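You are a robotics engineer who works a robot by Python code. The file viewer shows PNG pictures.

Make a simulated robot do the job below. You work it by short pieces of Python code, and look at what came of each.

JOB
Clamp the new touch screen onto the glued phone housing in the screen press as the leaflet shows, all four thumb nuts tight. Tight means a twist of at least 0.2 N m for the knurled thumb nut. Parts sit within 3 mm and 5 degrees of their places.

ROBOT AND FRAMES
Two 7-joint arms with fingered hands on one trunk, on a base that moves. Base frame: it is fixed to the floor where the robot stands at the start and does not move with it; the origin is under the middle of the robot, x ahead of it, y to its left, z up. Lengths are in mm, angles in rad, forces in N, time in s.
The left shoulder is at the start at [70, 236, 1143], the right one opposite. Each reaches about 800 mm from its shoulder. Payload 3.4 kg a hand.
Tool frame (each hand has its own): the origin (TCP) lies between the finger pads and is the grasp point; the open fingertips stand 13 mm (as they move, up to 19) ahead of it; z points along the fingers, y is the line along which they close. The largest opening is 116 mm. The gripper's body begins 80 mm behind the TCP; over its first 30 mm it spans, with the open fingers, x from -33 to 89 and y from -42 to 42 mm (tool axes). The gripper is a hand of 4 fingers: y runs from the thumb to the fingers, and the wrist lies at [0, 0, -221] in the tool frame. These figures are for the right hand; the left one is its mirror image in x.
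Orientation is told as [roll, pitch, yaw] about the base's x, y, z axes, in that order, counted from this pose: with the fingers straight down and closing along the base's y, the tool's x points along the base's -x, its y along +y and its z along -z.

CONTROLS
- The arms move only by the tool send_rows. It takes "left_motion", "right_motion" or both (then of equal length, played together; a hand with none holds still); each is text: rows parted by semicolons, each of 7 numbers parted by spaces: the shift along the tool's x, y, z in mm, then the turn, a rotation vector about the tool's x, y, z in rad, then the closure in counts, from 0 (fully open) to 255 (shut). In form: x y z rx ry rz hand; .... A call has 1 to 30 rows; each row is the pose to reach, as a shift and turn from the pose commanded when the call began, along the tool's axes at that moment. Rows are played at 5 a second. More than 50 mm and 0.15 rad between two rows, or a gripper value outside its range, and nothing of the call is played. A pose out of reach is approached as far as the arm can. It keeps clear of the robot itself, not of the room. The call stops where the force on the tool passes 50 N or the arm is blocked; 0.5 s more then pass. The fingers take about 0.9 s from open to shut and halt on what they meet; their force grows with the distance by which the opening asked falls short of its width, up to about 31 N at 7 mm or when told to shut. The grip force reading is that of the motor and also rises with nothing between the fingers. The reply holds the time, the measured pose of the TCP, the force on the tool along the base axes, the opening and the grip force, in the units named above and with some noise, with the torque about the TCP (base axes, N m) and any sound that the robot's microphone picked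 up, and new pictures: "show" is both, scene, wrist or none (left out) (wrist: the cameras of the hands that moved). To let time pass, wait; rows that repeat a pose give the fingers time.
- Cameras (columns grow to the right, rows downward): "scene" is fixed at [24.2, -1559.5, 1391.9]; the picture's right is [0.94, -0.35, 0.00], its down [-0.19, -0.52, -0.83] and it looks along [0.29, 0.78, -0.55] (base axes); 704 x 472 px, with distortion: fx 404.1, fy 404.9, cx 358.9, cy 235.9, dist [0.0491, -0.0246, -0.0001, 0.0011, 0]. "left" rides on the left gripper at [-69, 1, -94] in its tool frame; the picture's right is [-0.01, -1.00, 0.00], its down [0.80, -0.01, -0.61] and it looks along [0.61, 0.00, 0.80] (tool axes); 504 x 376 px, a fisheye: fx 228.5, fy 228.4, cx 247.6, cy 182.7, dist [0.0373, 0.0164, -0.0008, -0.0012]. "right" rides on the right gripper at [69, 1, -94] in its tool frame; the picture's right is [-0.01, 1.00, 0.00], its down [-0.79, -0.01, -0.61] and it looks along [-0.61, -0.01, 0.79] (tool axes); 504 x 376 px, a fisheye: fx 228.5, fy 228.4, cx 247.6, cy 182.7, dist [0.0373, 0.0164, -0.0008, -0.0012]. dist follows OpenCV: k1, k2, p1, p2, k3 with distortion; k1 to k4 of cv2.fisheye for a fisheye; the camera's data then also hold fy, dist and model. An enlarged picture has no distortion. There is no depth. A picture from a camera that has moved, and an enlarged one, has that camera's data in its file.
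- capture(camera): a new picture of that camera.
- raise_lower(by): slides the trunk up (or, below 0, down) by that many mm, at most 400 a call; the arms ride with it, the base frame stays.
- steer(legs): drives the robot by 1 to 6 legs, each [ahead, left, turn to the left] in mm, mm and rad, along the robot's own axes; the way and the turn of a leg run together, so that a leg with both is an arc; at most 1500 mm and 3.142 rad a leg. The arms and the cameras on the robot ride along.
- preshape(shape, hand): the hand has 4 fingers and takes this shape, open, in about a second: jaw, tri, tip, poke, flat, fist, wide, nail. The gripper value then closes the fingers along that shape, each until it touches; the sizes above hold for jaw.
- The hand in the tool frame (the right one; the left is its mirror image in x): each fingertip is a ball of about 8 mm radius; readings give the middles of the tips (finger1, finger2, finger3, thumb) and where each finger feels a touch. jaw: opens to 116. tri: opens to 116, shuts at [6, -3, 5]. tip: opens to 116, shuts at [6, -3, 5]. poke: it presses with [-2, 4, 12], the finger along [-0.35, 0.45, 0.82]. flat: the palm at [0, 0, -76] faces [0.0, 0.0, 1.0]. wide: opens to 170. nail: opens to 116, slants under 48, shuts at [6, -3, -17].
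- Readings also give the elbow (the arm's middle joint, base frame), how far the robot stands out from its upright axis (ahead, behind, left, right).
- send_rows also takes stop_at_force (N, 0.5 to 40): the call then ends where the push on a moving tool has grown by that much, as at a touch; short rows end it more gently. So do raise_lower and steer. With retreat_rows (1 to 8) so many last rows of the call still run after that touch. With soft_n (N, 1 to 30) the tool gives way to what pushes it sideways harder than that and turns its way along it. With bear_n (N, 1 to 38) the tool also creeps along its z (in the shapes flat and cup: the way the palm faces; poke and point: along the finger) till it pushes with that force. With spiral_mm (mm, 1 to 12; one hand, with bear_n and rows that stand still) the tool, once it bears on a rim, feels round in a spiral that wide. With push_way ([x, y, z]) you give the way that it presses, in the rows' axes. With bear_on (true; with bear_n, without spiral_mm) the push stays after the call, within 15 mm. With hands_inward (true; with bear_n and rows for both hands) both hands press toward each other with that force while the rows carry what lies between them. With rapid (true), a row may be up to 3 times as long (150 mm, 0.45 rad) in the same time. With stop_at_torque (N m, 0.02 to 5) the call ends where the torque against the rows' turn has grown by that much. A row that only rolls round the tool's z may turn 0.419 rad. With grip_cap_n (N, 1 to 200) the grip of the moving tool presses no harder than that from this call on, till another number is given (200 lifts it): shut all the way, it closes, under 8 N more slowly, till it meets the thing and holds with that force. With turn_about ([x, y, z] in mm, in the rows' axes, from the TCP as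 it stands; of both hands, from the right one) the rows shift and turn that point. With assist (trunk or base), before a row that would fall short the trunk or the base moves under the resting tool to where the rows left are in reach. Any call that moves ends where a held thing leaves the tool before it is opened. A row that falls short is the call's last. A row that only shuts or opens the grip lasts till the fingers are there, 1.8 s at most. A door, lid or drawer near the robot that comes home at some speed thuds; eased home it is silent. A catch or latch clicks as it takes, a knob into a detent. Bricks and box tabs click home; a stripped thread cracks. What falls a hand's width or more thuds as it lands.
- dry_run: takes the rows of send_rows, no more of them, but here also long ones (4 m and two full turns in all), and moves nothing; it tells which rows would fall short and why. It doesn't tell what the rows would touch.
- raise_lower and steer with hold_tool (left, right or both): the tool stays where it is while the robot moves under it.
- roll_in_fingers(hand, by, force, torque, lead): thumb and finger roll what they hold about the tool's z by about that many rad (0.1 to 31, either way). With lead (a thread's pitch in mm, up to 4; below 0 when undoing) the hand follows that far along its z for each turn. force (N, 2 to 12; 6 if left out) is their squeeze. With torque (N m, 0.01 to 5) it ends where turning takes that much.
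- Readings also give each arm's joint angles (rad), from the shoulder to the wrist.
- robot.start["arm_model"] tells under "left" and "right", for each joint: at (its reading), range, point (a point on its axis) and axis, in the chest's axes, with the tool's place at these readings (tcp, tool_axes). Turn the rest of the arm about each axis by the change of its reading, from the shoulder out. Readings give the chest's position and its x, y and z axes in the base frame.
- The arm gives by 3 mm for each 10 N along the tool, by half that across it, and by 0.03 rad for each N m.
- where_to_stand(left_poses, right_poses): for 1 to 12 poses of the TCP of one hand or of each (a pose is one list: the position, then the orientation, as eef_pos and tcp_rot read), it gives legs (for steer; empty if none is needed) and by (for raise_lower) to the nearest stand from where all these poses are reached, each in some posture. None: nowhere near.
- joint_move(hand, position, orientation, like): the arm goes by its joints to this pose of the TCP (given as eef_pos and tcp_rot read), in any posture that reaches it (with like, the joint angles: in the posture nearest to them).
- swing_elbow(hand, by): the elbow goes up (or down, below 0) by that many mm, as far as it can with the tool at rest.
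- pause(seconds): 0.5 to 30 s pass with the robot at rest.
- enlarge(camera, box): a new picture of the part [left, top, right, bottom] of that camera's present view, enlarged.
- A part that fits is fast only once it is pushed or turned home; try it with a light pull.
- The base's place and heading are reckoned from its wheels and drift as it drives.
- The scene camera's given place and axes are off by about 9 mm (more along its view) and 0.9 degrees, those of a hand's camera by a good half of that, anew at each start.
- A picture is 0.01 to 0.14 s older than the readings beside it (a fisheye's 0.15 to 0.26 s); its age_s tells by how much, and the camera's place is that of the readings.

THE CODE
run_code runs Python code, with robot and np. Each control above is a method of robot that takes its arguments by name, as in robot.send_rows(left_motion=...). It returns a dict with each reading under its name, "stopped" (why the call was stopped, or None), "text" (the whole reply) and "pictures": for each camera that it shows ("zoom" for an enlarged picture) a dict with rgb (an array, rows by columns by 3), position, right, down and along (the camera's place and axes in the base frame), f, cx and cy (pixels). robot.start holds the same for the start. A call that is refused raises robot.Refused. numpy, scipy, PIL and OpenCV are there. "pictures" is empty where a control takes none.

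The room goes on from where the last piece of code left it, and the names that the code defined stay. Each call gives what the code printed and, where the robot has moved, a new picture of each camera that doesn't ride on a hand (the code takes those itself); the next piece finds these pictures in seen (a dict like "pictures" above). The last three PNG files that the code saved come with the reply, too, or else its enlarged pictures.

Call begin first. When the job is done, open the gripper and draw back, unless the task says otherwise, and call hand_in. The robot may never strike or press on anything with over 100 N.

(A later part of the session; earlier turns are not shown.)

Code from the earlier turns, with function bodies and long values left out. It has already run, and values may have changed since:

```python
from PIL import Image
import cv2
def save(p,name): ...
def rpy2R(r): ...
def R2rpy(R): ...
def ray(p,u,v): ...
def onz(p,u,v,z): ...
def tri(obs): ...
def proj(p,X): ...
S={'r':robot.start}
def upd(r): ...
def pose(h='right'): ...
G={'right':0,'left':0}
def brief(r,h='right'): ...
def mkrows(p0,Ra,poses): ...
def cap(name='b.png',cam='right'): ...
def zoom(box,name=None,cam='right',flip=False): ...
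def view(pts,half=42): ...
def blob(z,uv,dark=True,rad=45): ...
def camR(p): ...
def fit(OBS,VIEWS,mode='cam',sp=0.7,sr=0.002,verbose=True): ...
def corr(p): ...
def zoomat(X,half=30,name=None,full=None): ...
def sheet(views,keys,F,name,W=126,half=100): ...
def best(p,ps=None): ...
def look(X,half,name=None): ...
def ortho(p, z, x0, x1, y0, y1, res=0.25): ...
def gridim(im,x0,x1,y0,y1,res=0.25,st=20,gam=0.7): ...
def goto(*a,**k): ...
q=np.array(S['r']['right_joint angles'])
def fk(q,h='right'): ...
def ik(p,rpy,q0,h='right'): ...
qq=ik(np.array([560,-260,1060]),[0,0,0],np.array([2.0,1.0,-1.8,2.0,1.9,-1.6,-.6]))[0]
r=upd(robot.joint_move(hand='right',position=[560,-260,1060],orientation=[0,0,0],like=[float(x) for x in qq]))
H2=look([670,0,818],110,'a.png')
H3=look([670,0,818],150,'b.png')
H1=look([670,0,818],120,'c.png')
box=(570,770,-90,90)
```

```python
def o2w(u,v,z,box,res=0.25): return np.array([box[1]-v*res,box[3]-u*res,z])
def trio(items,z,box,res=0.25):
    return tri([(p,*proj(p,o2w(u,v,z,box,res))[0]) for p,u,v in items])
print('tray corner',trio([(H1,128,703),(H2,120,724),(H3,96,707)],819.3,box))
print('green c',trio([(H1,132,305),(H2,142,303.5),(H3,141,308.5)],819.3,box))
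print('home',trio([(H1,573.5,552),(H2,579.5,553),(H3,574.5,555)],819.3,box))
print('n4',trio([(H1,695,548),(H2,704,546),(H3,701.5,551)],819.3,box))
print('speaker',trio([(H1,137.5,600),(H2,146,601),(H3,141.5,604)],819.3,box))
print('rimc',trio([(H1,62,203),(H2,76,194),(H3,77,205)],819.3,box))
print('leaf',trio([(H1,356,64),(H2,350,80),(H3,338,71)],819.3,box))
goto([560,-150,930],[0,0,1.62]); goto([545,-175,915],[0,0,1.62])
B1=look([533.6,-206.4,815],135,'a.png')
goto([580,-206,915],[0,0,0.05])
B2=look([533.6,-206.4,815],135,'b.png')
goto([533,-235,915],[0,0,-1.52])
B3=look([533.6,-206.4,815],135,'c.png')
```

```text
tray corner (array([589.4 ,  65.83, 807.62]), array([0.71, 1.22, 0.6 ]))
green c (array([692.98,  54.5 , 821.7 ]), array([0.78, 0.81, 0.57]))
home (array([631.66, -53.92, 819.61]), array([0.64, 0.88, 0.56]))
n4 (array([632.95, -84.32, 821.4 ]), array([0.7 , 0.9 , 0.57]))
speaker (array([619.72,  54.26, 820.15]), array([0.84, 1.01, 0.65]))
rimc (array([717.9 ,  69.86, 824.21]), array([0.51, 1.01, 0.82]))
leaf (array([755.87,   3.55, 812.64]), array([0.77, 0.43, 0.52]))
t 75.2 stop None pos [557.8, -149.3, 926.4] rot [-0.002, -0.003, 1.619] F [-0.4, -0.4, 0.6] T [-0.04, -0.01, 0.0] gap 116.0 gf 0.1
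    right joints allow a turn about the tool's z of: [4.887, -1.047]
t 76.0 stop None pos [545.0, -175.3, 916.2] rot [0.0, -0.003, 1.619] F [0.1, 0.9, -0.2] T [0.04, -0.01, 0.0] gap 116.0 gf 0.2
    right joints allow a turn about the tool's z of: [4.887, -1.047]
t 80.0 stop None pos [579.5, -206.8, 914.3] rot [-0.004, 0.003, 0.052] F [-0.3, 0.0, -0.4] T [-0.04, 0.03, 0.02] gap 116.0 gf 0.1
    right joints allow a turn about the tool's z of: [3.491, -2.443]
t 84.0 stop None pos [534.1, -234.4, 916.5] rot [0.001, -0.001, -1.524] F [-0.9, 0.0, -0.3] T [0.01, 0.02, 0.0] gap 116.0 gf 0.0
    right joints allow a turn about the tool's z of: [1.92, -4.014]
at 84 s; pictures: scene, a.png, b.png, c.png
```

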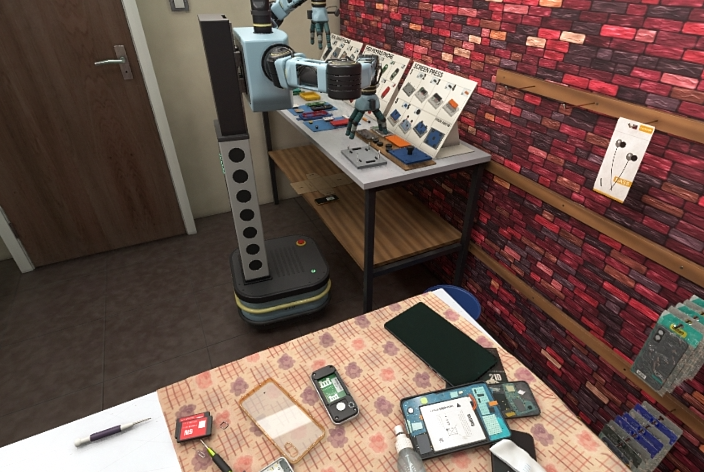

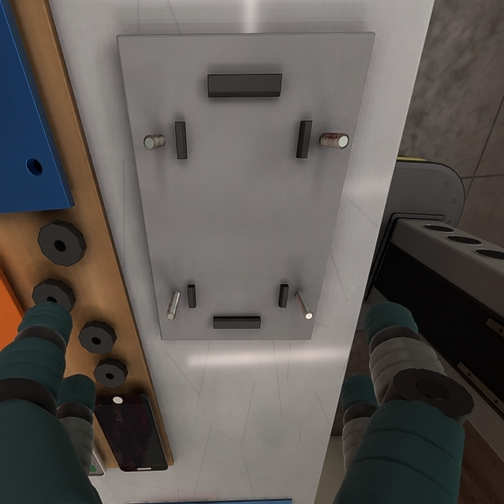

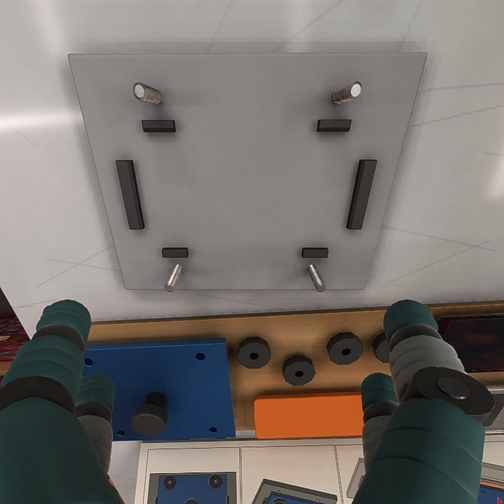

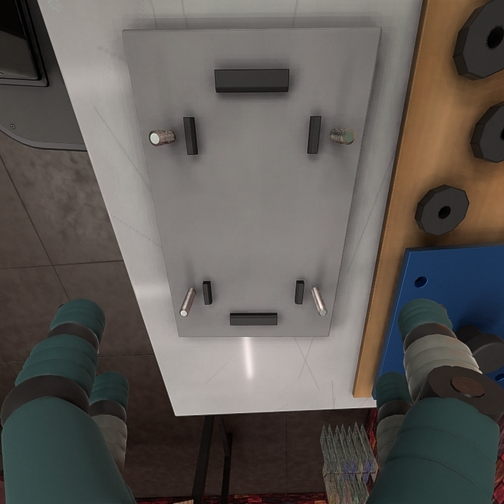

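```python
bb=(465,605,-300,-112)
for n,p in zip('abc',(B1,B2,B3)):
    Image.fromarray(gridim(ortho(p,818,*bb),*bb)).save(n+'.png')
print(tri([(B1,152,141.5),(B2,170,287),(B3,321.5,312)]))
print(tri([(B1,342,141),(B2,139,91),(B3,184,313.5)]))
print(tri([(B1,308.5,316),(B2,356,90),(B3,155,138)]))
print(tri([(B1,170.5,316),(B2,322.5,287),(B3,349,137)]))
print('plate corners',tri([(B1,117,35),(B2,123,289),(B3,330,336.5)]),tri([(B1,375,33),(B2,68,54.5),(B3,178,336.5)]),tri([(B1,311,340),(B2,426,53),(B3,123,30)]),tri([(B1,162,339),(B2,366,289),(B3,380,28.5)]))
```

```text
(array([ 577.96, -248.28,  847.33]), array([0.55, 0.57, 0.1 ]))
(array([ 492.66, -252.49,  848.47]), array([0.07, 0.16, 0.18]))
(array([ 488.2 , -164.13,  848.49]), array([0.24, 0.5 , 0.29]))
(array([ 574.13, -159.74,  847.64]), array([0.13, 0.14, 0.07]))
plate corners (array([ 596.04, -286.82,  816.51]), array([0.79, 0.97, 1.02])) (array([ 478.98, -291.51,  817.07]), array([0.18, 0.62, 0.63])) (array([ 471.47, -126.85,  818.31]), array([0.85, 1.04, 0.72])) (array([ 587.15, -120.4 ,  816.46]), array([0.41, 0.63, 0.44]))
at 84 s; pictures: a.png, b.png, c.png
```

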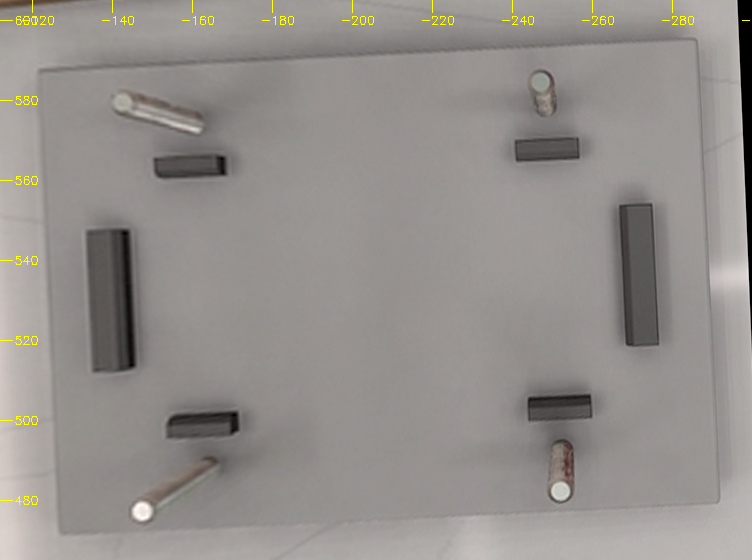

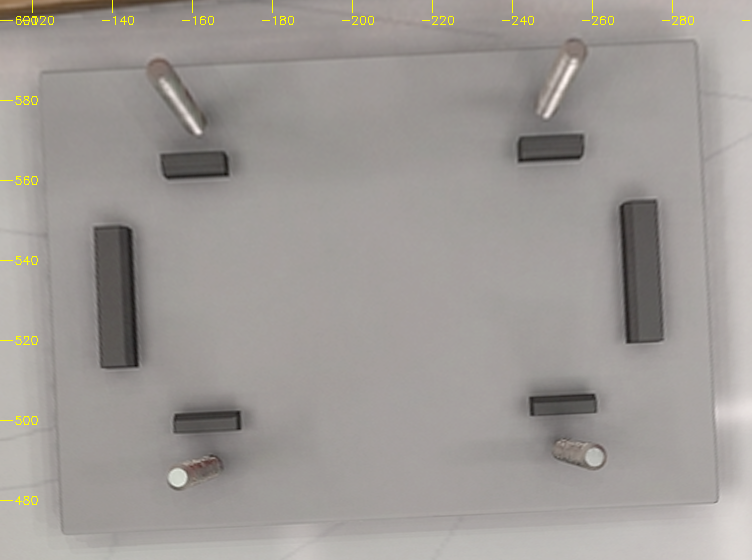

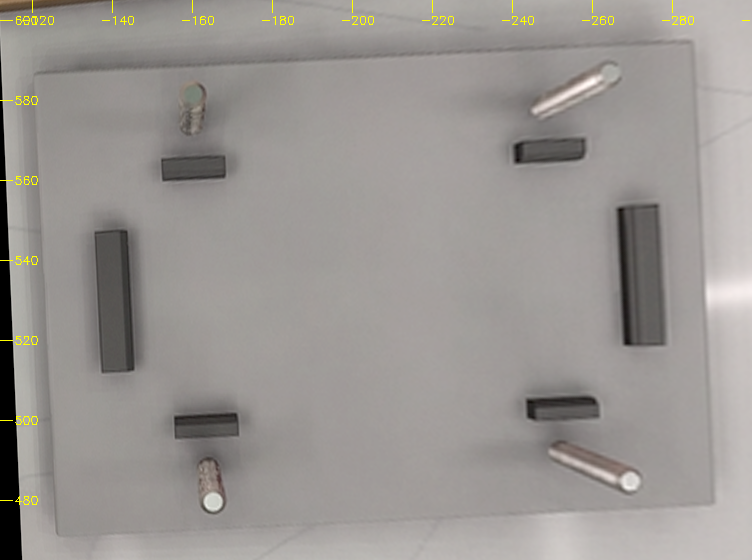

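```python
r=goto([533.5,-206,880],[0,0,1.62],g=255,hold=0)
r=goto([533.5,-206,845],[0,0,1.62],g=255,hold=2)
print(r['right_fingertips'])
cap('a.png')
r=goto([533.5,-206,820],g=255,stop_at_force=3,step=2.5)
print(r['text'])
cap('b.png')
```

```text
t 90.0 stop None pos [534.5, -219.2, 890.4] rot [-0.005, -0.001, 2.703] F [0.0, 1.1, -0.4] T [0.02, 0.01, -0.03] gap 0.0 gf 31.1
    right hand out of reach, approached as far as the arm can: row 20 (row 20: joint 6, 7 at its end (1 is at the shoulder); short by 3.0 mm and 0.122 rad) | right joints allow a turn about the tool's z of: [0.0, -6.109]
Traceback (most recent call last):
  File "code28", line 2, in <module>
    r=goto([533.5,-206,880],[0,0,1.62],g=255,hold=0)
  File "code21", line 5, in goto
    if not k.get('dry') and 'out of reach' in r['text']: raise RuntimeError('short')
                                                         ^^^^^^^^^^^^^^^^^^^^^^^^^^^
RuntimeError: short
at 90 s; pictures: scene
```

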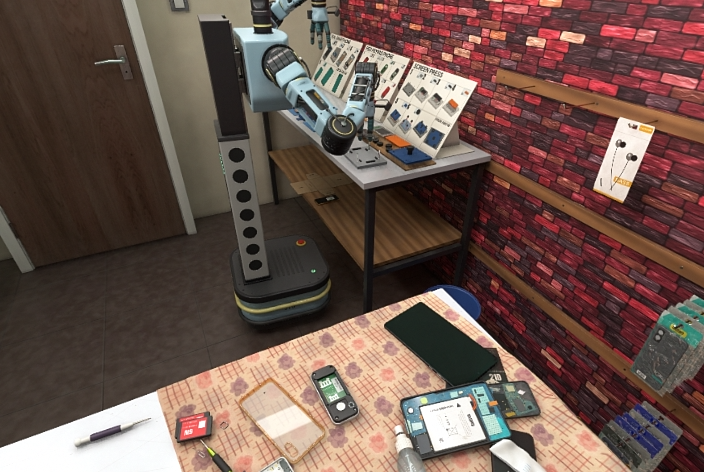

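```python
print(S['r']['right_elbow'],S['r']['right_joint angles'])
goto([534,-215,920],[0,0,-2.6]); print(S['r']['right_elbow'],S['r']['right_joint angles'])
goto([534,-206,920],[0,0,-1.0]); print(S['r']['right_elbow'],S['r']['right_joint angles'])
goto([534,-206,920],[0,0,0.3]); print(S['r']['right_elbow'],S['r']['right_joint angles'])
```

```text
[359.8, -442.8, 994.2] [0.468, 0.899, -0.506, 2.347, 1.166, -2.009, 3.019]
t 92.7 stop None pos [534.9, -214.7, 919.8] rot [0.002, 0.001, -2.595] F [-1.1, -0.4, -0.6] T [0.04, -0.01, 0.01] gap 0.0 gf 30.8
    right joints allow a turn about the tool's z of: [0.873, -5.061]
[386.5, -468.2, 1069.2] [0.915, 1.1, -0.89, 2.354, 1.421, -1.824, 2.164]
t 96.2 stop None pos [533.0, -205.5, 920.5] rot [-0.001, 0.006, -0.998] F [-0.3, 1.0, -0.7] T [0.02, -0.03, -0.03] gap 0.0 gf 31.2
    right joints allow a turn about the tool's z of: [2.443, -3.491]
[389.5, -467.0, 1069.0] [0.953, 1.075, -0.93, 2.351, 1.428, -1.82, 0.595]
t 99.3 stop None pos [534.7, -206.9, 919.8] rot [-0.001, -0.003, 0.299] F [0.2, 0.1, 0.4] T [0.0, -0.04, -0.02] gap 0.0 gf 31.0
    right joints allow a turn about the tool's z of: [3.665, -2.269]
[390.0, -468.0, 1079.5] [0.995, 1.093, -0.981, 2.353, 1.429, -1.792, -0.7]
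at 99 s; pictures: scene
```

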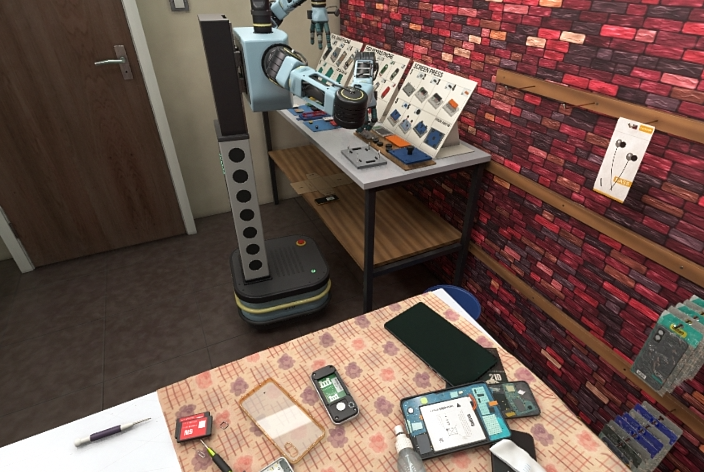

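```python
r=upd(robot.swing_elbow(hand='right',by=90)); brief(r); print(r['right_elbow'],r['right_joint angles'])
def goto(p=None,rpy=None,h='right',g=None,step=35,astep=0.11,hold=0,quiet=False,dry=False,**kw):
    p0,Ra=pose(h); e0=np.array(S['r'][h+'_tcp_rot'],float)
    p=p0 if p is None else np.array(p,float); e1=e0 if rpy is None else np.array(rpy,float)
    if g is None: g=G[h]
    n=int(max(1,np.ceil(np.linalg.norm(p-p0)/step),np.ceil(np.linalg.norm(e1-e0)/astep)))
    if n+hold>30: n=30-hold
    if abs(e1[2]-e0[2])>2.8:
        goto((p0+p)/2,(e0+e1)/2,h,g,step,astep,0,True,dry,**kw); return goto(p,rpy,h,g,step,astep,hold,quiet,dry,**kw)
    poses=[(p0+(p-p0)*i/n,rpy2R(e0+(e1-e0)*i/n),g) for i in range(1,n+1)]
    poses+=[poses[-1]]*hold
    rows=mkrows(p0,Ra,poses)
    if dry:
        r=robot.dry_run(**{h+'_motion':rows}); print(r['text']); return r
    G[h]=g
    r=upd(robot.send_rows(**{h+'_motion':rows},**kw))
    if not quiet: brief(r,h)
    if 'out of reach' in r['text']: brief(r,h); raise RuntimeError('short')
    return r
def rel(d=(0,0,0),dyaw=0,h='right',drot=(0,0),**kw):
    p0,_=pose(h); e0=np.array(S['r'][h+'_tcp_rot'],float)
    return goto(p0+np.array(d,float),e0+[drot[0],drot[1],dyaw],h,**kw)
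r=goto([533.5,-206,880],[0,0,1.62],g=255)
r=goto([533.5,-206,845],[0,0,1.62],g=255,hold=2)
print(r['right_fingertips'])
cap('a.png')
r=goto([533.5,-206,820],stop_at_force=3,step=1.5)
print(r['text'])
cap('b.png')
```

```text
t 100.8 stop None pos [534.5, -206.8, 920.0] rot [-0.005, -0.004, 0.299] F [0.3, -0.5, -0.3] T [-0.01, 0.01, -0.01] gap 0.0 gf 31.1
[388.6, -476.9, 1163.5] [1.759, 1.157, -1.77, 2.354, 1.599, -1.499, -0.679]
t 104.1 stop None pos [533.5, -205.8, 878.1] rot [0.001, 0.0, 1.622] F [0.1, -0.5, 0.7] T [-0.01, -0.01, -0.03] gap 0.0 gf 31.1
    right joints allow a turn about the tool's z of: [4.887, -0.873]
t 104.9 stop None pos [533.3, -205.3, 844.6] rot [0.001, 0.0, 1.622] F [0.0, -0.5, -0.2] T [0.02, 0.04, -0.04] gap 0.0 gf 31.3
    right joints allow a turn about the tool's z of: [4.887, -1.047]
[[18.9, 6.8, 4.3], [-19.7, 4.5, 3.2], [-18.2, -5.0, 2.8], [18.9, -2.4, 2.5]]
t 108.5 stop stopped in row 16 (right hand): the force on the tool changed by as much as was asked; the commanded pose now lies on the row's line, as far along as the tool got pos [534.5, -205.5, 828.0] rot [0.001, 0.001, 1.622] F [-1.0, -0.7, 1.2] T [-0.06, 0.0, 0.01] gap 0.0 gf 31.0
    right joints allow a turn about the tool's z of: [4.887, -1.047] | stopped in row 16 (right hand): the force on the tool changed by as much as was asked; the commanded pose now lies on the row's line, as far along as the tool got
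time_s: 108.5
left_eef_pos: [514.3, 279.9, 1131.0]
left_tcp_rot: [-0.001, 0.001, 0.001]
left_force: [0.8, -0.7, 0.6]
left_torque: [0.02, 0.01, 0.03]
left_finger_gap: 116.0
left_grasp_force: 0.1
left_shape: jaw
left_fingertips: [[-19.2, 65.6, 4.9], [19.3, 66.0, 4.6], [19.4, -66.2, 5.1], [-19.0, -65.7, 5.2]]
left_joint angles: [2.229, 1.257, -1.529, 2.101, -1.016, 2.021, -0.592]
left_elbow: [344.7, 487.8, 1207.7]
right_eef_pos: [534.5, -205.5, 828.0]
right_tcp_rot: [0.001, 0.001, 1.622]
right_force: [-1.0, -0.7, 1.2]
right_torque: [-0.06, 0.0, 0.01]
right_finger_gap: 0.0
right_grasp_force: 31.0
right_shape: jaw
right_fingertips: [[18.9, 6.8, 4.3], [-19.7, 4.5, 3.2], [-18.2, -5.0, 2.8], [18.9, -2.4, 2.5]]
right_joint angles: [1.616, 1.105, -1.948, 2.295, 1.358, -1.309, -1.974]
right_elbow: [406.6, -468.0, 1136.4]
right joints allow a turn about the tool's z of: [4.887, -1.047]
trunk travel left (down, up): [-645.0, 295.0]
robot x, y, heading: [182.9, 1.2, -0.002]
stands out: [424.0, 263.0, 553.0, 535.0]
chest position: [188.8, -0.4, 1138.4]
chest axes: [[1.0, 0.0021, -0.0018], [-0.0021, 1.0, -0.0002], [0.0018, 0.0002, 1.0]]
stopped in row 16 (right hand): the force on the tool changed by as much as was asked; the commanded pose now lies on the row's line, as far along as the tool got
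at 108 s; pictures: scene, a.png, b.png
```

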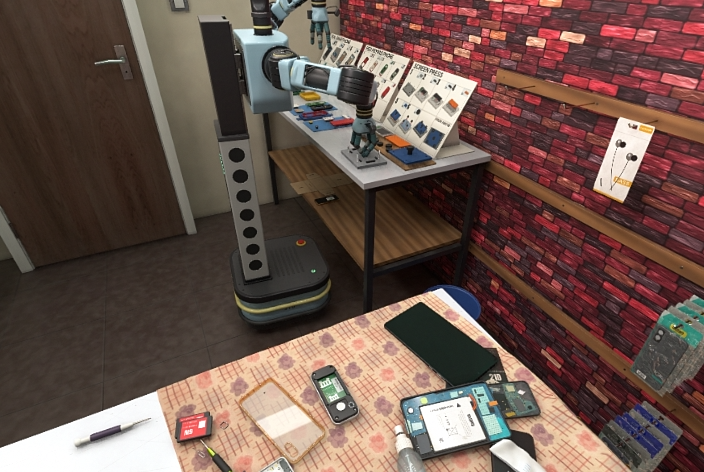

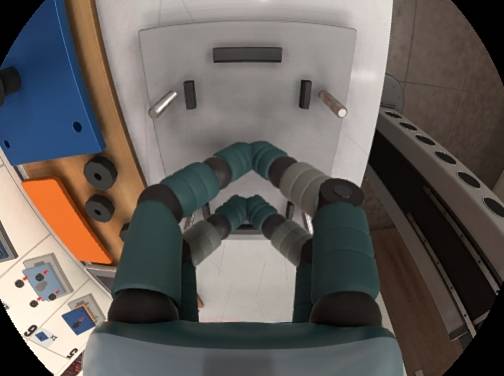

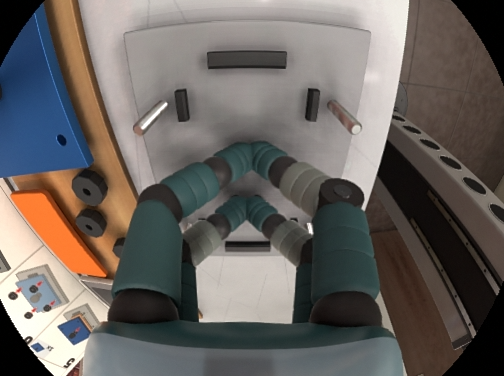

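```python
goto([533.5,-206,900],[0,0,1.62],g=255)
goto([560,-120,930],[0,0,0.1],g=0)
goto([530,-20,880],[0,-0.55,0.1],g=0)
L1=look([630,0,815],75,'a.png')
L1b=look([632,-70,815],42,'b.png')
zoom([345,118,425,172],'c.png',cam='scene')
```

```text
t 109.7 stop None pos [532.1, -206.7, 899.0] rot [-0.001, 0.0, 1.622] F [0.7, 0.7, 0.5] T [-0.04, -0.02, -0.02] gap 0.0 gf 31.1
    right joints allow a turn about the tool's z of: [4.887, -0.873]
t 113.0 stop None pos [560.5, -121.6, 931.8] rot [-0.001, 0.003, 0.092] F [-0.2, 0.2, -0.7] T [-0.02, 0.01, -0.01] gap 115.3 gf 0.0
    right joints allow a turn about the tool's z of: [3.316, -2.618]
t 114.8 stop None pos [531.3, -17.4, 878.5] rot [-0.002, -0.55, 0.097] F [0.9, -0.3, 0.2] T [-0.02, -0.01, -0.01] gap 115.3 gf 0.1
    right joints allow a turn about the tool's z of: [3.142, -4.014]
at 116 s; pictures: scene, a.png, b.png, c.png
```

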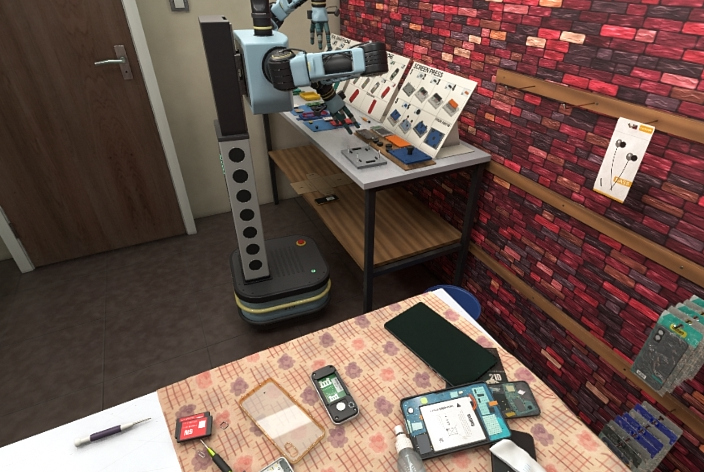

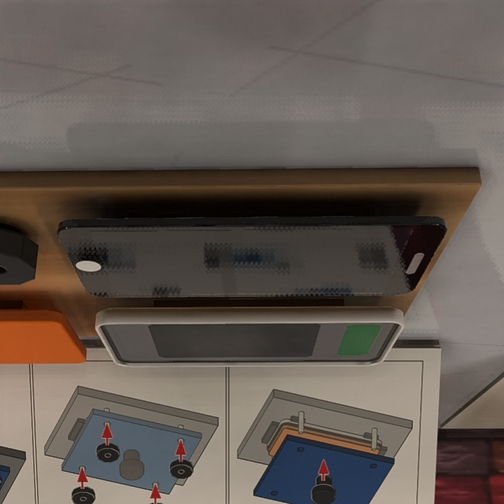

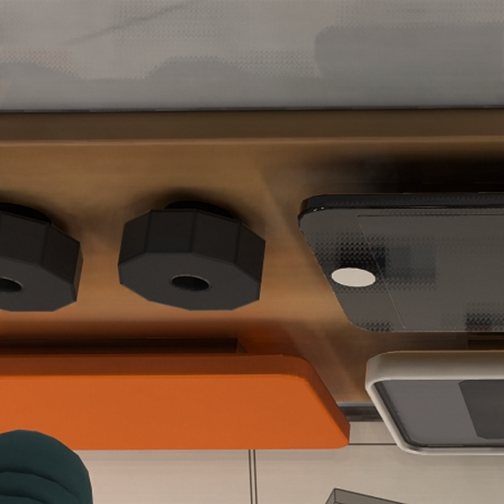

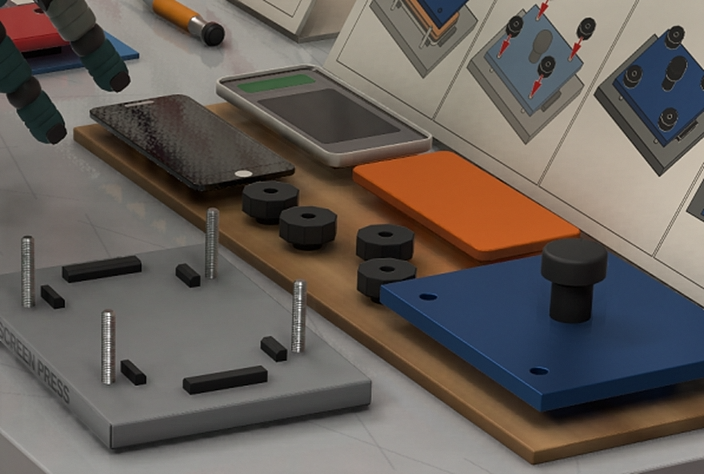

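```python
goto([600,-30,930],[0,0,0.0],g=118)
goto([699,8,870],[0,0,-1.46],g=118,hold=2)
print(S['r']['right_fingertips'])
A1=look([699,8,823],150,'a.png')
def drawtips(p,im=None,rad=8):
    im=(p['rgb'] if im is None else im).copy(); P,R=p['tcp']
    for t in S['r']['right_fingertips']:
        X=P+R@np.array(t); d=X-p['position']; d/=np.linalg.norm(d); e1=np.cross(d,[1,0,0.]); e1/=np.linalg.norm(e1); e2=np.cross(d,e1)
        th=np.linspace(0,2*np.pi,40)[:,None]
        uv=proj(p,X+rad*(np.cos(th)*e1+np.sin(th)*e2))
        for u,v in uv: cv2.circle(im,(int(round(u)),int(round(v))),0,(255,0,0),1)
    return im
P,R=pose()
T1=look(P+R@np.array([5,0,5]),85); Image.fromarray(drawtips(T1)).resize((1008,1008)).save('b.png')
box=(635,755,-70,90)
Image.fromarray(gridim(ortho(A1,823.5,*box,0.2),*box,0.2,10)).save('c.png')
```

```text
t 117.7 stop None pos [599.2, -31.0, 931.0] rot [0.003, 0.003, 0.003] F [-0.2, 0.2, -0.1] T [-0.02, 0.03, 0.05] gap 61.6 gf 0.2
    right joints allow a turn about the tool's z of: [3.665, -2.793]
t 121.0 stop None pos [698.7, 8.6, 871.1] rot [0.004, -0.005, -1.459] F [-0.4, 0.4, -0.2] T [0.01, 0.02, -0.02] gap 62.2 gf 0.1
    right joints allow a turn about the tool's z of: [2.094, -3.84]
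[[19.3, 38.2, 5.0], [-18.5, 38.9, 4.6], [-18.8, -39.3, 5.1], [18.6, -38.6, 4.8]]
at 122 s; pictures: scene, a.png, b.png, c.png
```

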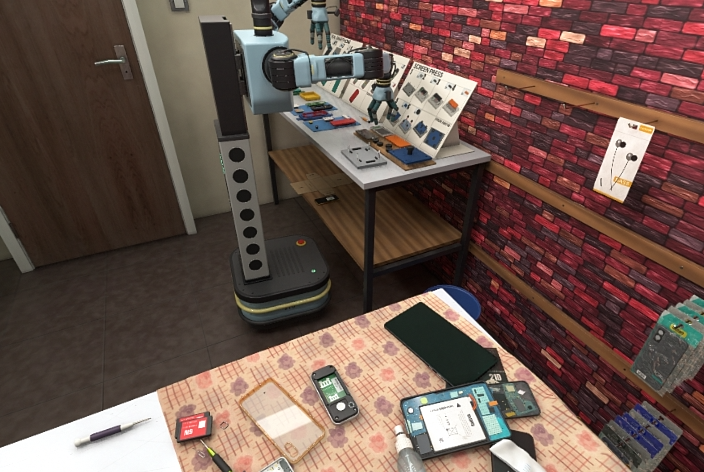

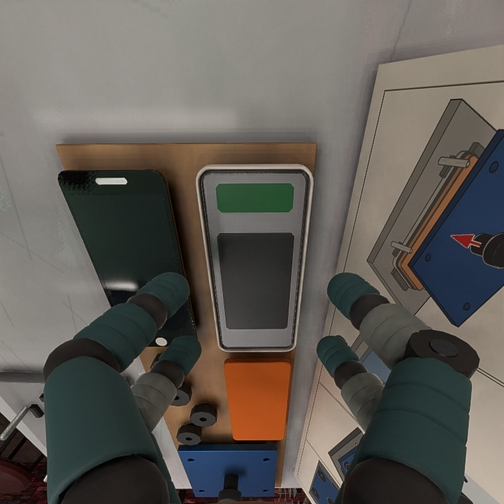

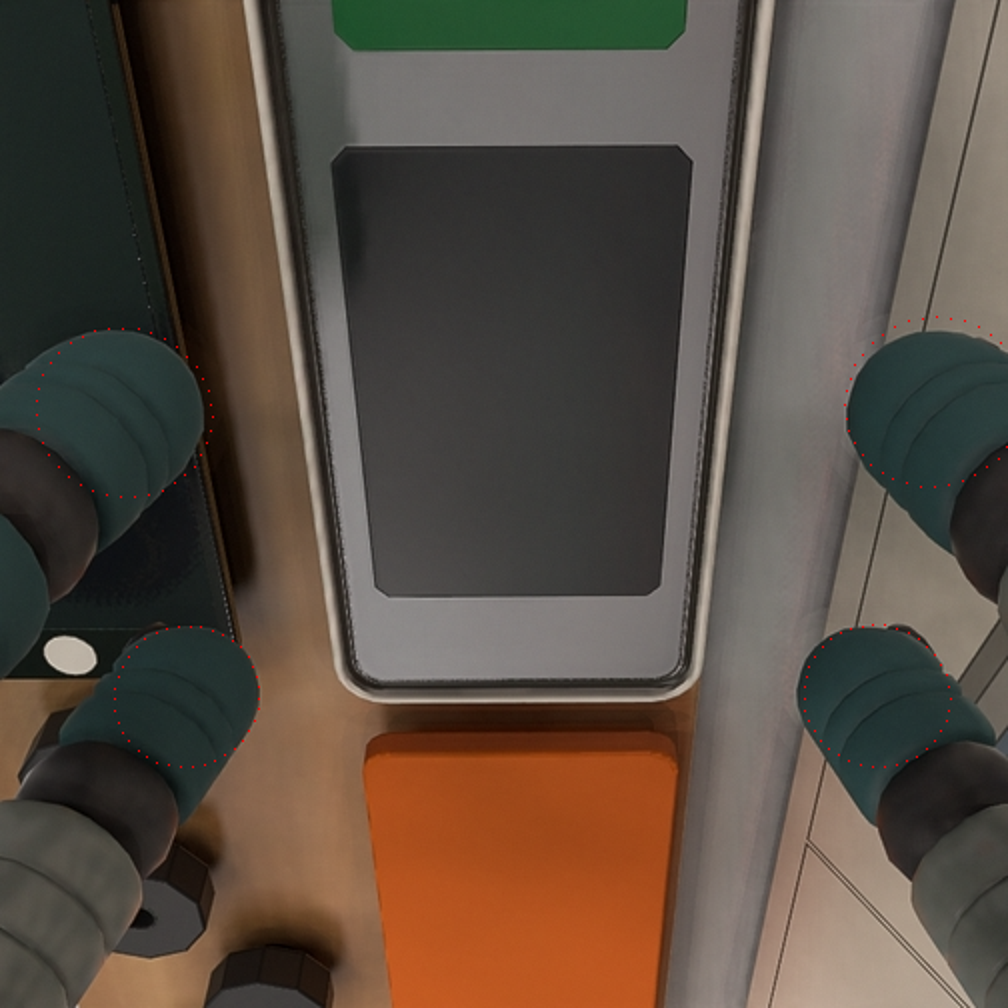

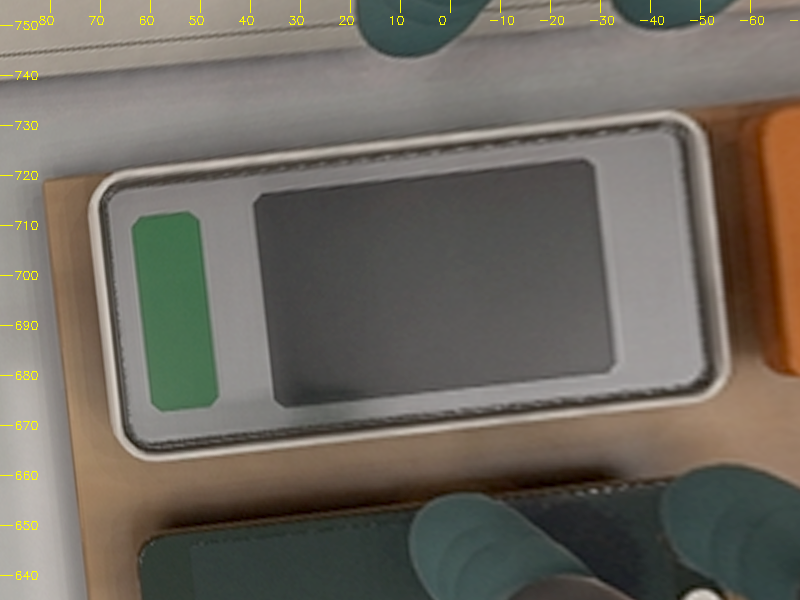

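```python
print(A1['tcp'][0],R2rpy(A1['tcp'][1])*1000)
def toolortho(p,z,xr=(-80,80),yr=(-60,60),res=0.2,tips=True,gam=0.7,center=None,yaw=None):
    # ortho on the plane z, in hand-aligned axes: right = tool y, up = tool x
    P,R=p['tcp']; ex=R[:,0].copy(); ex[2]=0; ex/=np.linalg.norm(ex); ey=np.cross([0,0,-1.],ex)
    O=P+R[:,2]*5; O=np.array([O[0],O[1],z])
    A=np.arange(xr[1],xr[0],-res); B=np.arange(yr[0],yr[1],res); Bm,Am=np.meshgrid(B,A)
    X=O+Am[...,None]*ex+Bm[...,None]*ey
    uv=proj(p,X.reshape(-1,3)).reshape(*Am.shape,2).astype(np.float32)
    im=cv2.remap(p['rgb'],uv[...,0],uv[...,1],cv2.INTER_CUBIC); im=(255*(im/255.)**gam).astype(np.uint8)
    f=lambda a,b:(int(round((b-yr[0])/res)),int(round((xr[1]-a)/res)))
    for a in range(int(np.ceil(xr[0]/10))*10,int(xr[1]),10):
        u,v=f(a,yr[0]); cv2.line(im,(0,v),(10,v),(255,255,0),1); cv2.putText(im,str(a),(12,v+4),0,0.4,(255,255,0),1)
    for b in range(int(np.ceil(yr[0]/10))*10,int(yr[1]),10):
        u,v=f(xr[1],b); cv2.line(im,(u,0),(u,10),(255,255,0),1); cv2.putText(im,str(b),(u-10,22),0,0.4,(255,255,0),1)
    cv2.drawMarker(im,f(0,0),(255,0,0),cv2.MARKER_CROSS,14,1)
    if tips:
        for t in S['r']['right_fingertips']: cv2.circle(im,f(t[0],t[1]),int(7.8/res),(255,0,0),1)
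    p['O']=(O,ex,ey,xr,yr,res)
    return im
def t2w(p,u,v):
    O,ex,ey,xr,yr,res=p['O']; return O+ex*(xr[1]-v*res)+ey*(yr[0]+u*res)
def sv(im,n): Image.fromarray(im).save(n)
P=A1['tcp'][0]; e=R2rpy(A1['tcp'][1])
tgt=np.array([697.8+1.6,8.1+0.17,842])
rel(tgt-P,-1.463-e[2],drot=(-e[0],-e[1]),hold=2)
A2=look([698,15,823],140,'a.png'); print(A2['tcp'][0],R2rpy(A2['tcp'][1])*1000)
sv(toolortho(A2,823.3),'b.png');sv(toolortho(A2,819.8),'c.png')
```

```text
[700.01   8.9  872.29] [    7.73    -6.31 -1458.51]
t 122.9 stop None pos [697.3, 9.6, 842.2] rot [-0.005, 0.008, -1.459] F [0.8, 0.7, -0.2] T [-0.03, 0.0, -0.03] gap 62.2 gf 0.1
    right joints allow a turn about the tool's z of: [2.094, -3.84]
[698.52   8.9  842.1 ] [   -4.59     8.14 -1458.6 ]
at 123 s; pictures: scene, a.png, b.png, c.png
```

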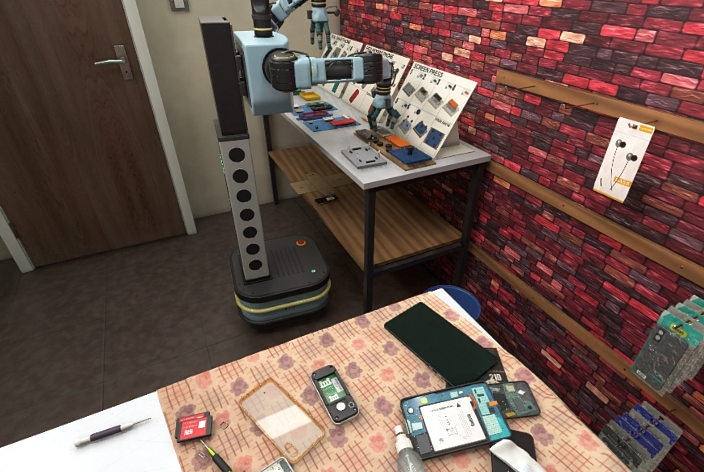

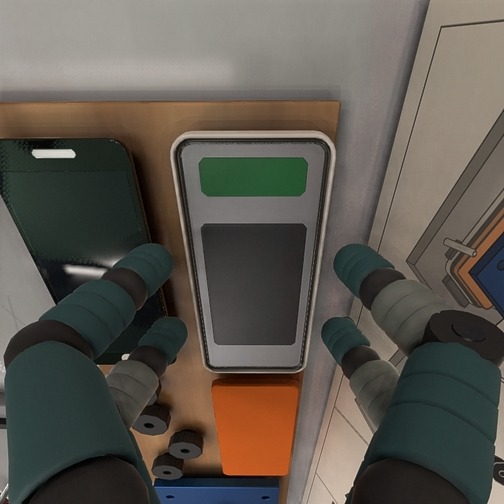

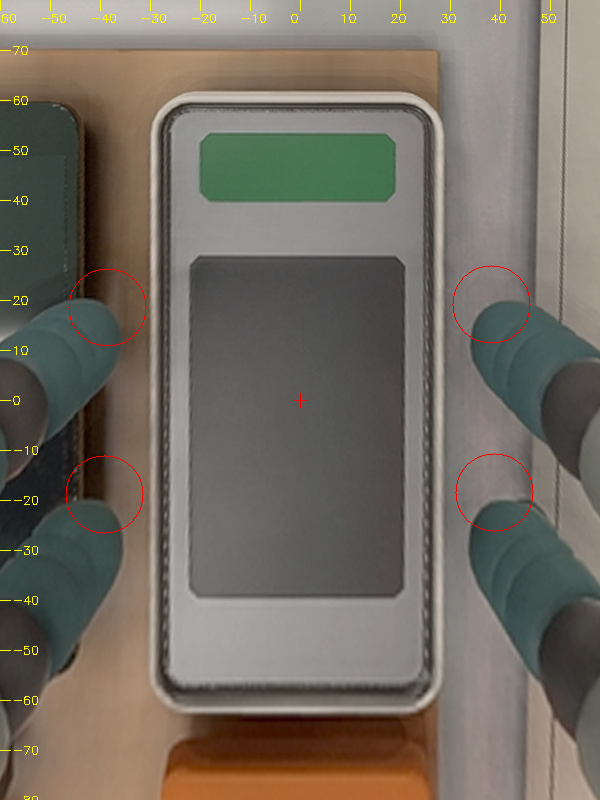

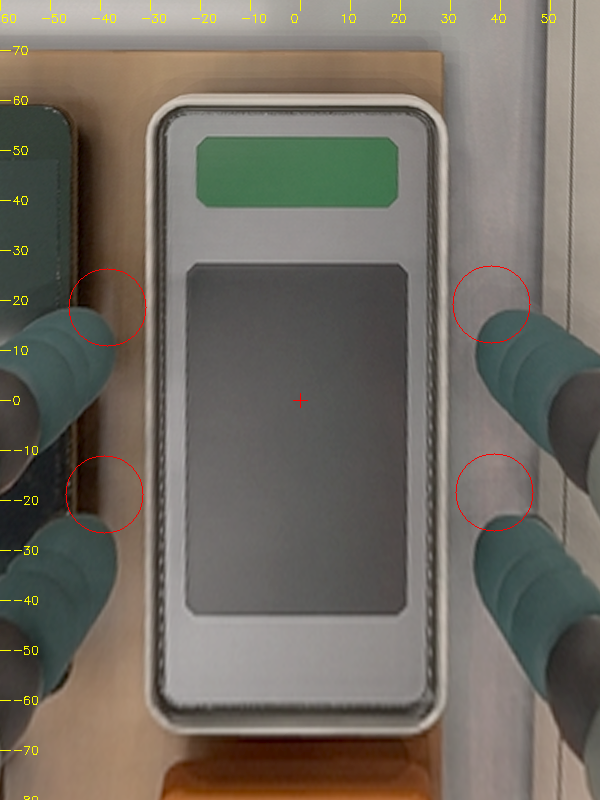

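```python
def trel(d,rv=(0,0,0),g=None,n=1,hold=0,h='right',quiet=False,**kw):
    if g is None: g=G[h]
    G[h]=g; d=np.array(d,float); rv=np.array(rv,float)
    rows=['%.2f %.2f %.2f %.4f %.4f %.4f %d'%(*(d*i/n),*(rv*i/n),g) for i in list(range(1,n+1))+[n]*hold]
    r=upd(robot.send_rows(**{h+'_motion':'; '.join(rows)},**kw))
    if not quiet: brief(r,h)
    return r
rel([0.95,0.1,-7],drot=(0.003,-0.005),step=3,hold=2)
A3=look([698,5,823],120,'a.png'); print(A3['tcp'][0],R2rpy(A3['tcp'][1])*1000)
sv(toolortho(A3,823.3),'b.png')
```

```text
t 124.8 stop None pos [699.1, 8.8, 832.2] rot [0.001, 0.004, -1.457] F [-0.3, -0.2, -0.7] T [-0.03, 0.04, -0.02] gap 62.2 gf 0.1
    right joints allow a turn about the tool's z of: [2.094, -3.84]
[700.09   8.54 832.01] [    1.32     3.83 -1458.54]
at 125 s; pictures: scene, a.png, b.png
```

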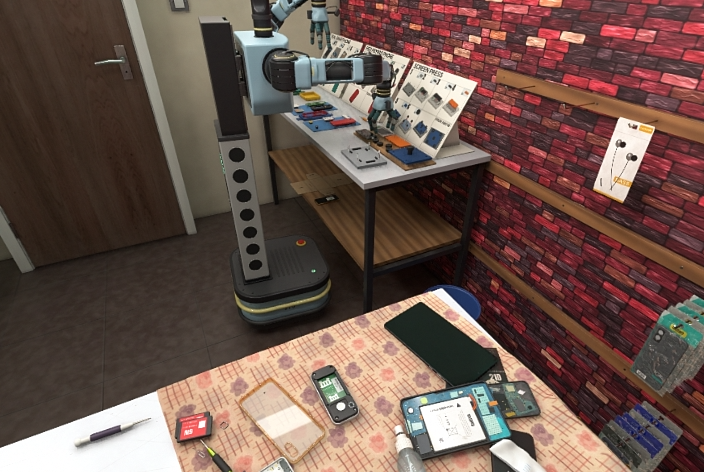

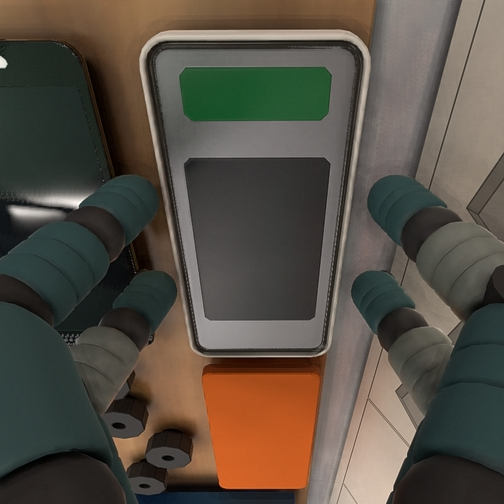

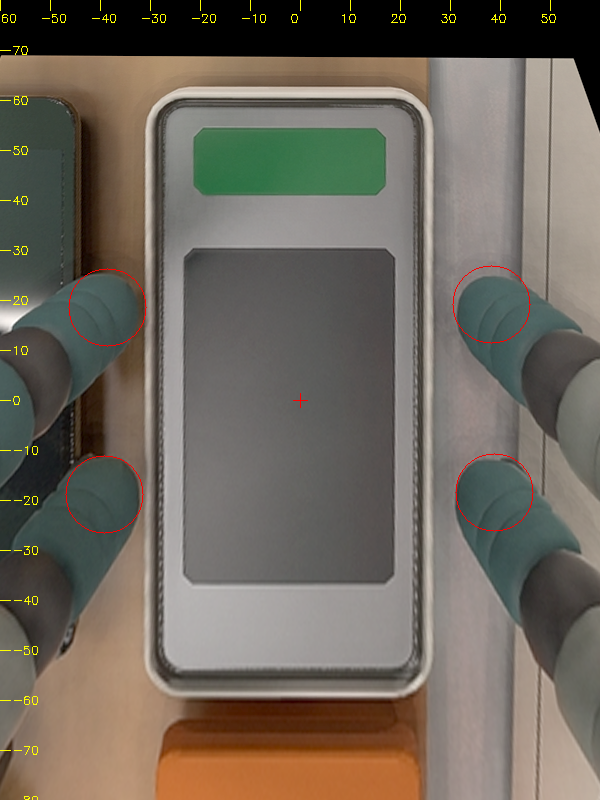

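```python
r=trel([0,0,6.3],n=6,hold=2,stop_at_force=2.5)
A4=look([698,5,823],130,'a.png'); print(A4['tcp'][0],R2rpy(A4['tcp'][1])*1000)
sv(toolortho(A4,A4['tcp'][0][2]-4),'b.png')
zoom([350,112,410,152],'c.png',cam='scene')
```

```text
t 127.0 stop None pos [701.0, 8.5, 826.4] rot [0.001, 0.004, -1.457] F [1.1, 0.3, -0.5] T [-0.04, 0.0, -0.01] gap 62.2 gf 0.1
    right joints allow a turn about the tool's z of: [2.094, -3.84]
[700.32   7.56 827.33] [    1.59     3.37 -1457.67]
at 128 s; pictures: scene, a.png, b.png, c.png
```

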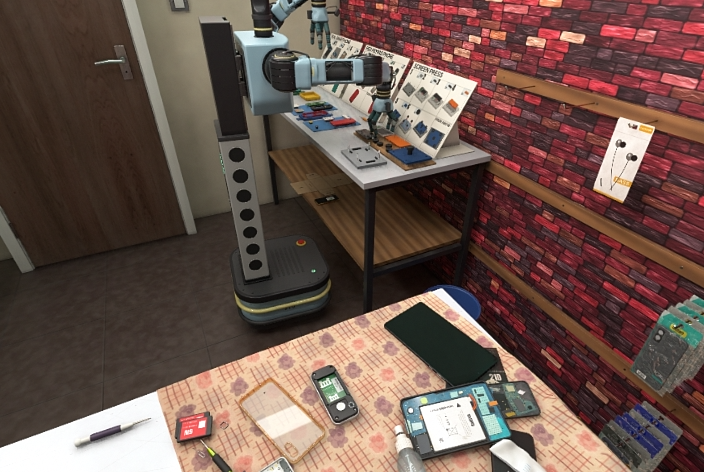

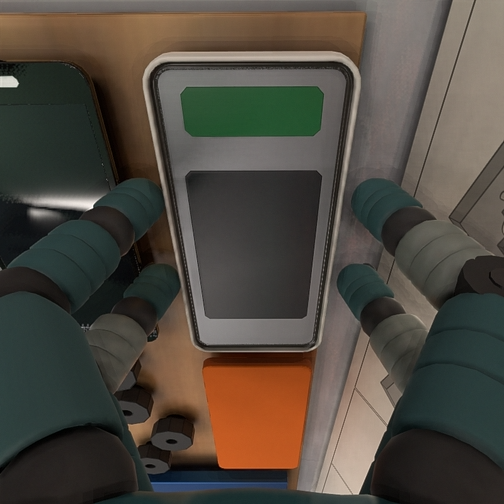

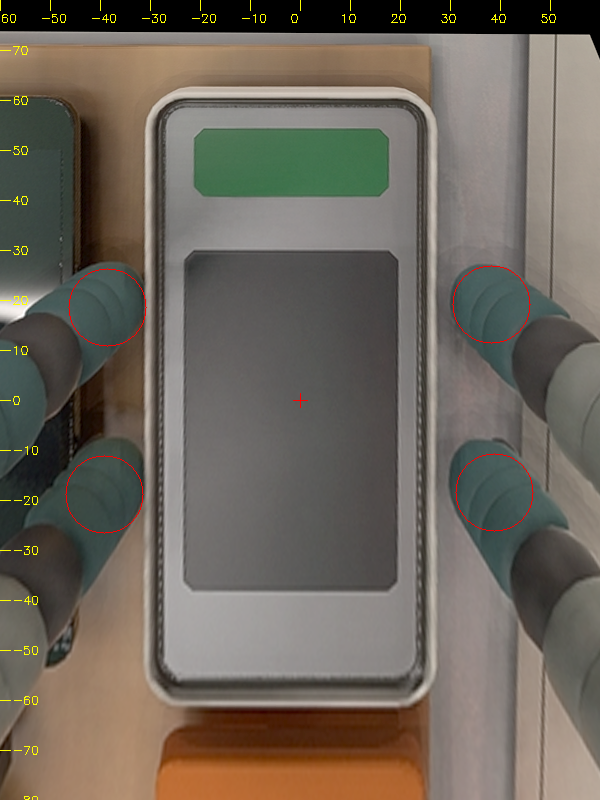

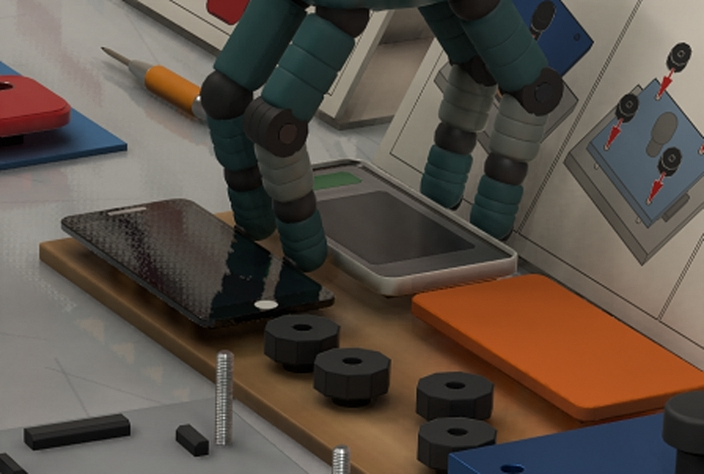

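```python
r=trel([0,0,0.7],n=1,hold=1,stop_at_force=2.5)
r=trel([0,-0.8,0],g=128,n=1,hold=2,grip_cap_n=12)
r=trel([0,0,0],g=160,n=1,hold=3,grip_cap_n=12); print(r['right_fingertips'])
r=trel([0,0,-15],n=5,hold=2)
A5=look(pose()[0]+[0,0,-4],130,'a.png'); print(A5['tcp'][0],R2rpy(A5['tcp'][1])*1000)
sv(toolortho(A5,A5['tcp'][0][2]-3.3),'b.png')
zoom([350,112,410,152],'c.png',cam='scene')
```

```text
t 128.1 stop None pos [700.9, 8.8, 825.9] rot [0.001, 0.004, -1.457] F [-0.1, 0.3, -0.6] T [-0.01, -0.01, -0.01] gap 62.2 gf 0.1
    right joints allow a turn about the tool's z of: [2.094, -3.84]
t 129.6 stop None pos [697.3, 7.7, 826.3] rot [0.001, 0.004, -1.457] F [-0.3, 0.9, 0.2] T [0.04, 0.02, 0.0] gap 57.4 gf 1.0
    right joints allow a turn about the tool's z of: [2.094, -3.84] | right_touch: [[18.9, 29.1, 5.0], [-18.7, 29.7, 4.7], [-19.0, -29.2, 5.1], [18.8, -29.6, 5.8]]
t 130.8 stop None pos [697.3, 7.8, 826.2] rot [0.001, 0.004, -1.457] F [-0.7, 0.3, 0.0] T [-0.01, 0.0, -0.02] gap 53.6 gf 12.5
    right joints allow a turn about the tool's z of: [2.094, -3.84] | right_touch: [[18.0, 29.0, 4.8], [-19.4, 29.3, 5.5], [-19.1, -28.7, 4.8], [19.6, -30.1, 4.4]]
[[18.9, 35.3, 4.7], [-19.2, 34.8, 5.1], [-18.7, -35.1, 5.5], [18.5, -34.9, 3.5]]
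t 132.5 stop None pos [699.4, 7.1, 843.0] rot [0.001, 0.004, -1.457] F [0.0, -0.4, 0.6] T [-0.02, -0.02, -0.02] gap 53.6 gf 11.5
    right joints allow a turn about the tool's z of: [2.094, -3.84] | right_touch: [[19.3, 29.7, 5.1], [-18.6, 29.5, 4.7], [-19.2, -29.4, 5.2], [18.7, -30.1, 3.8]]
[699.32   7.71 842.97] [    1.31     3.82 -1457.51]
at 133 s; pictures: scene, a.png, b.png, c.png
```

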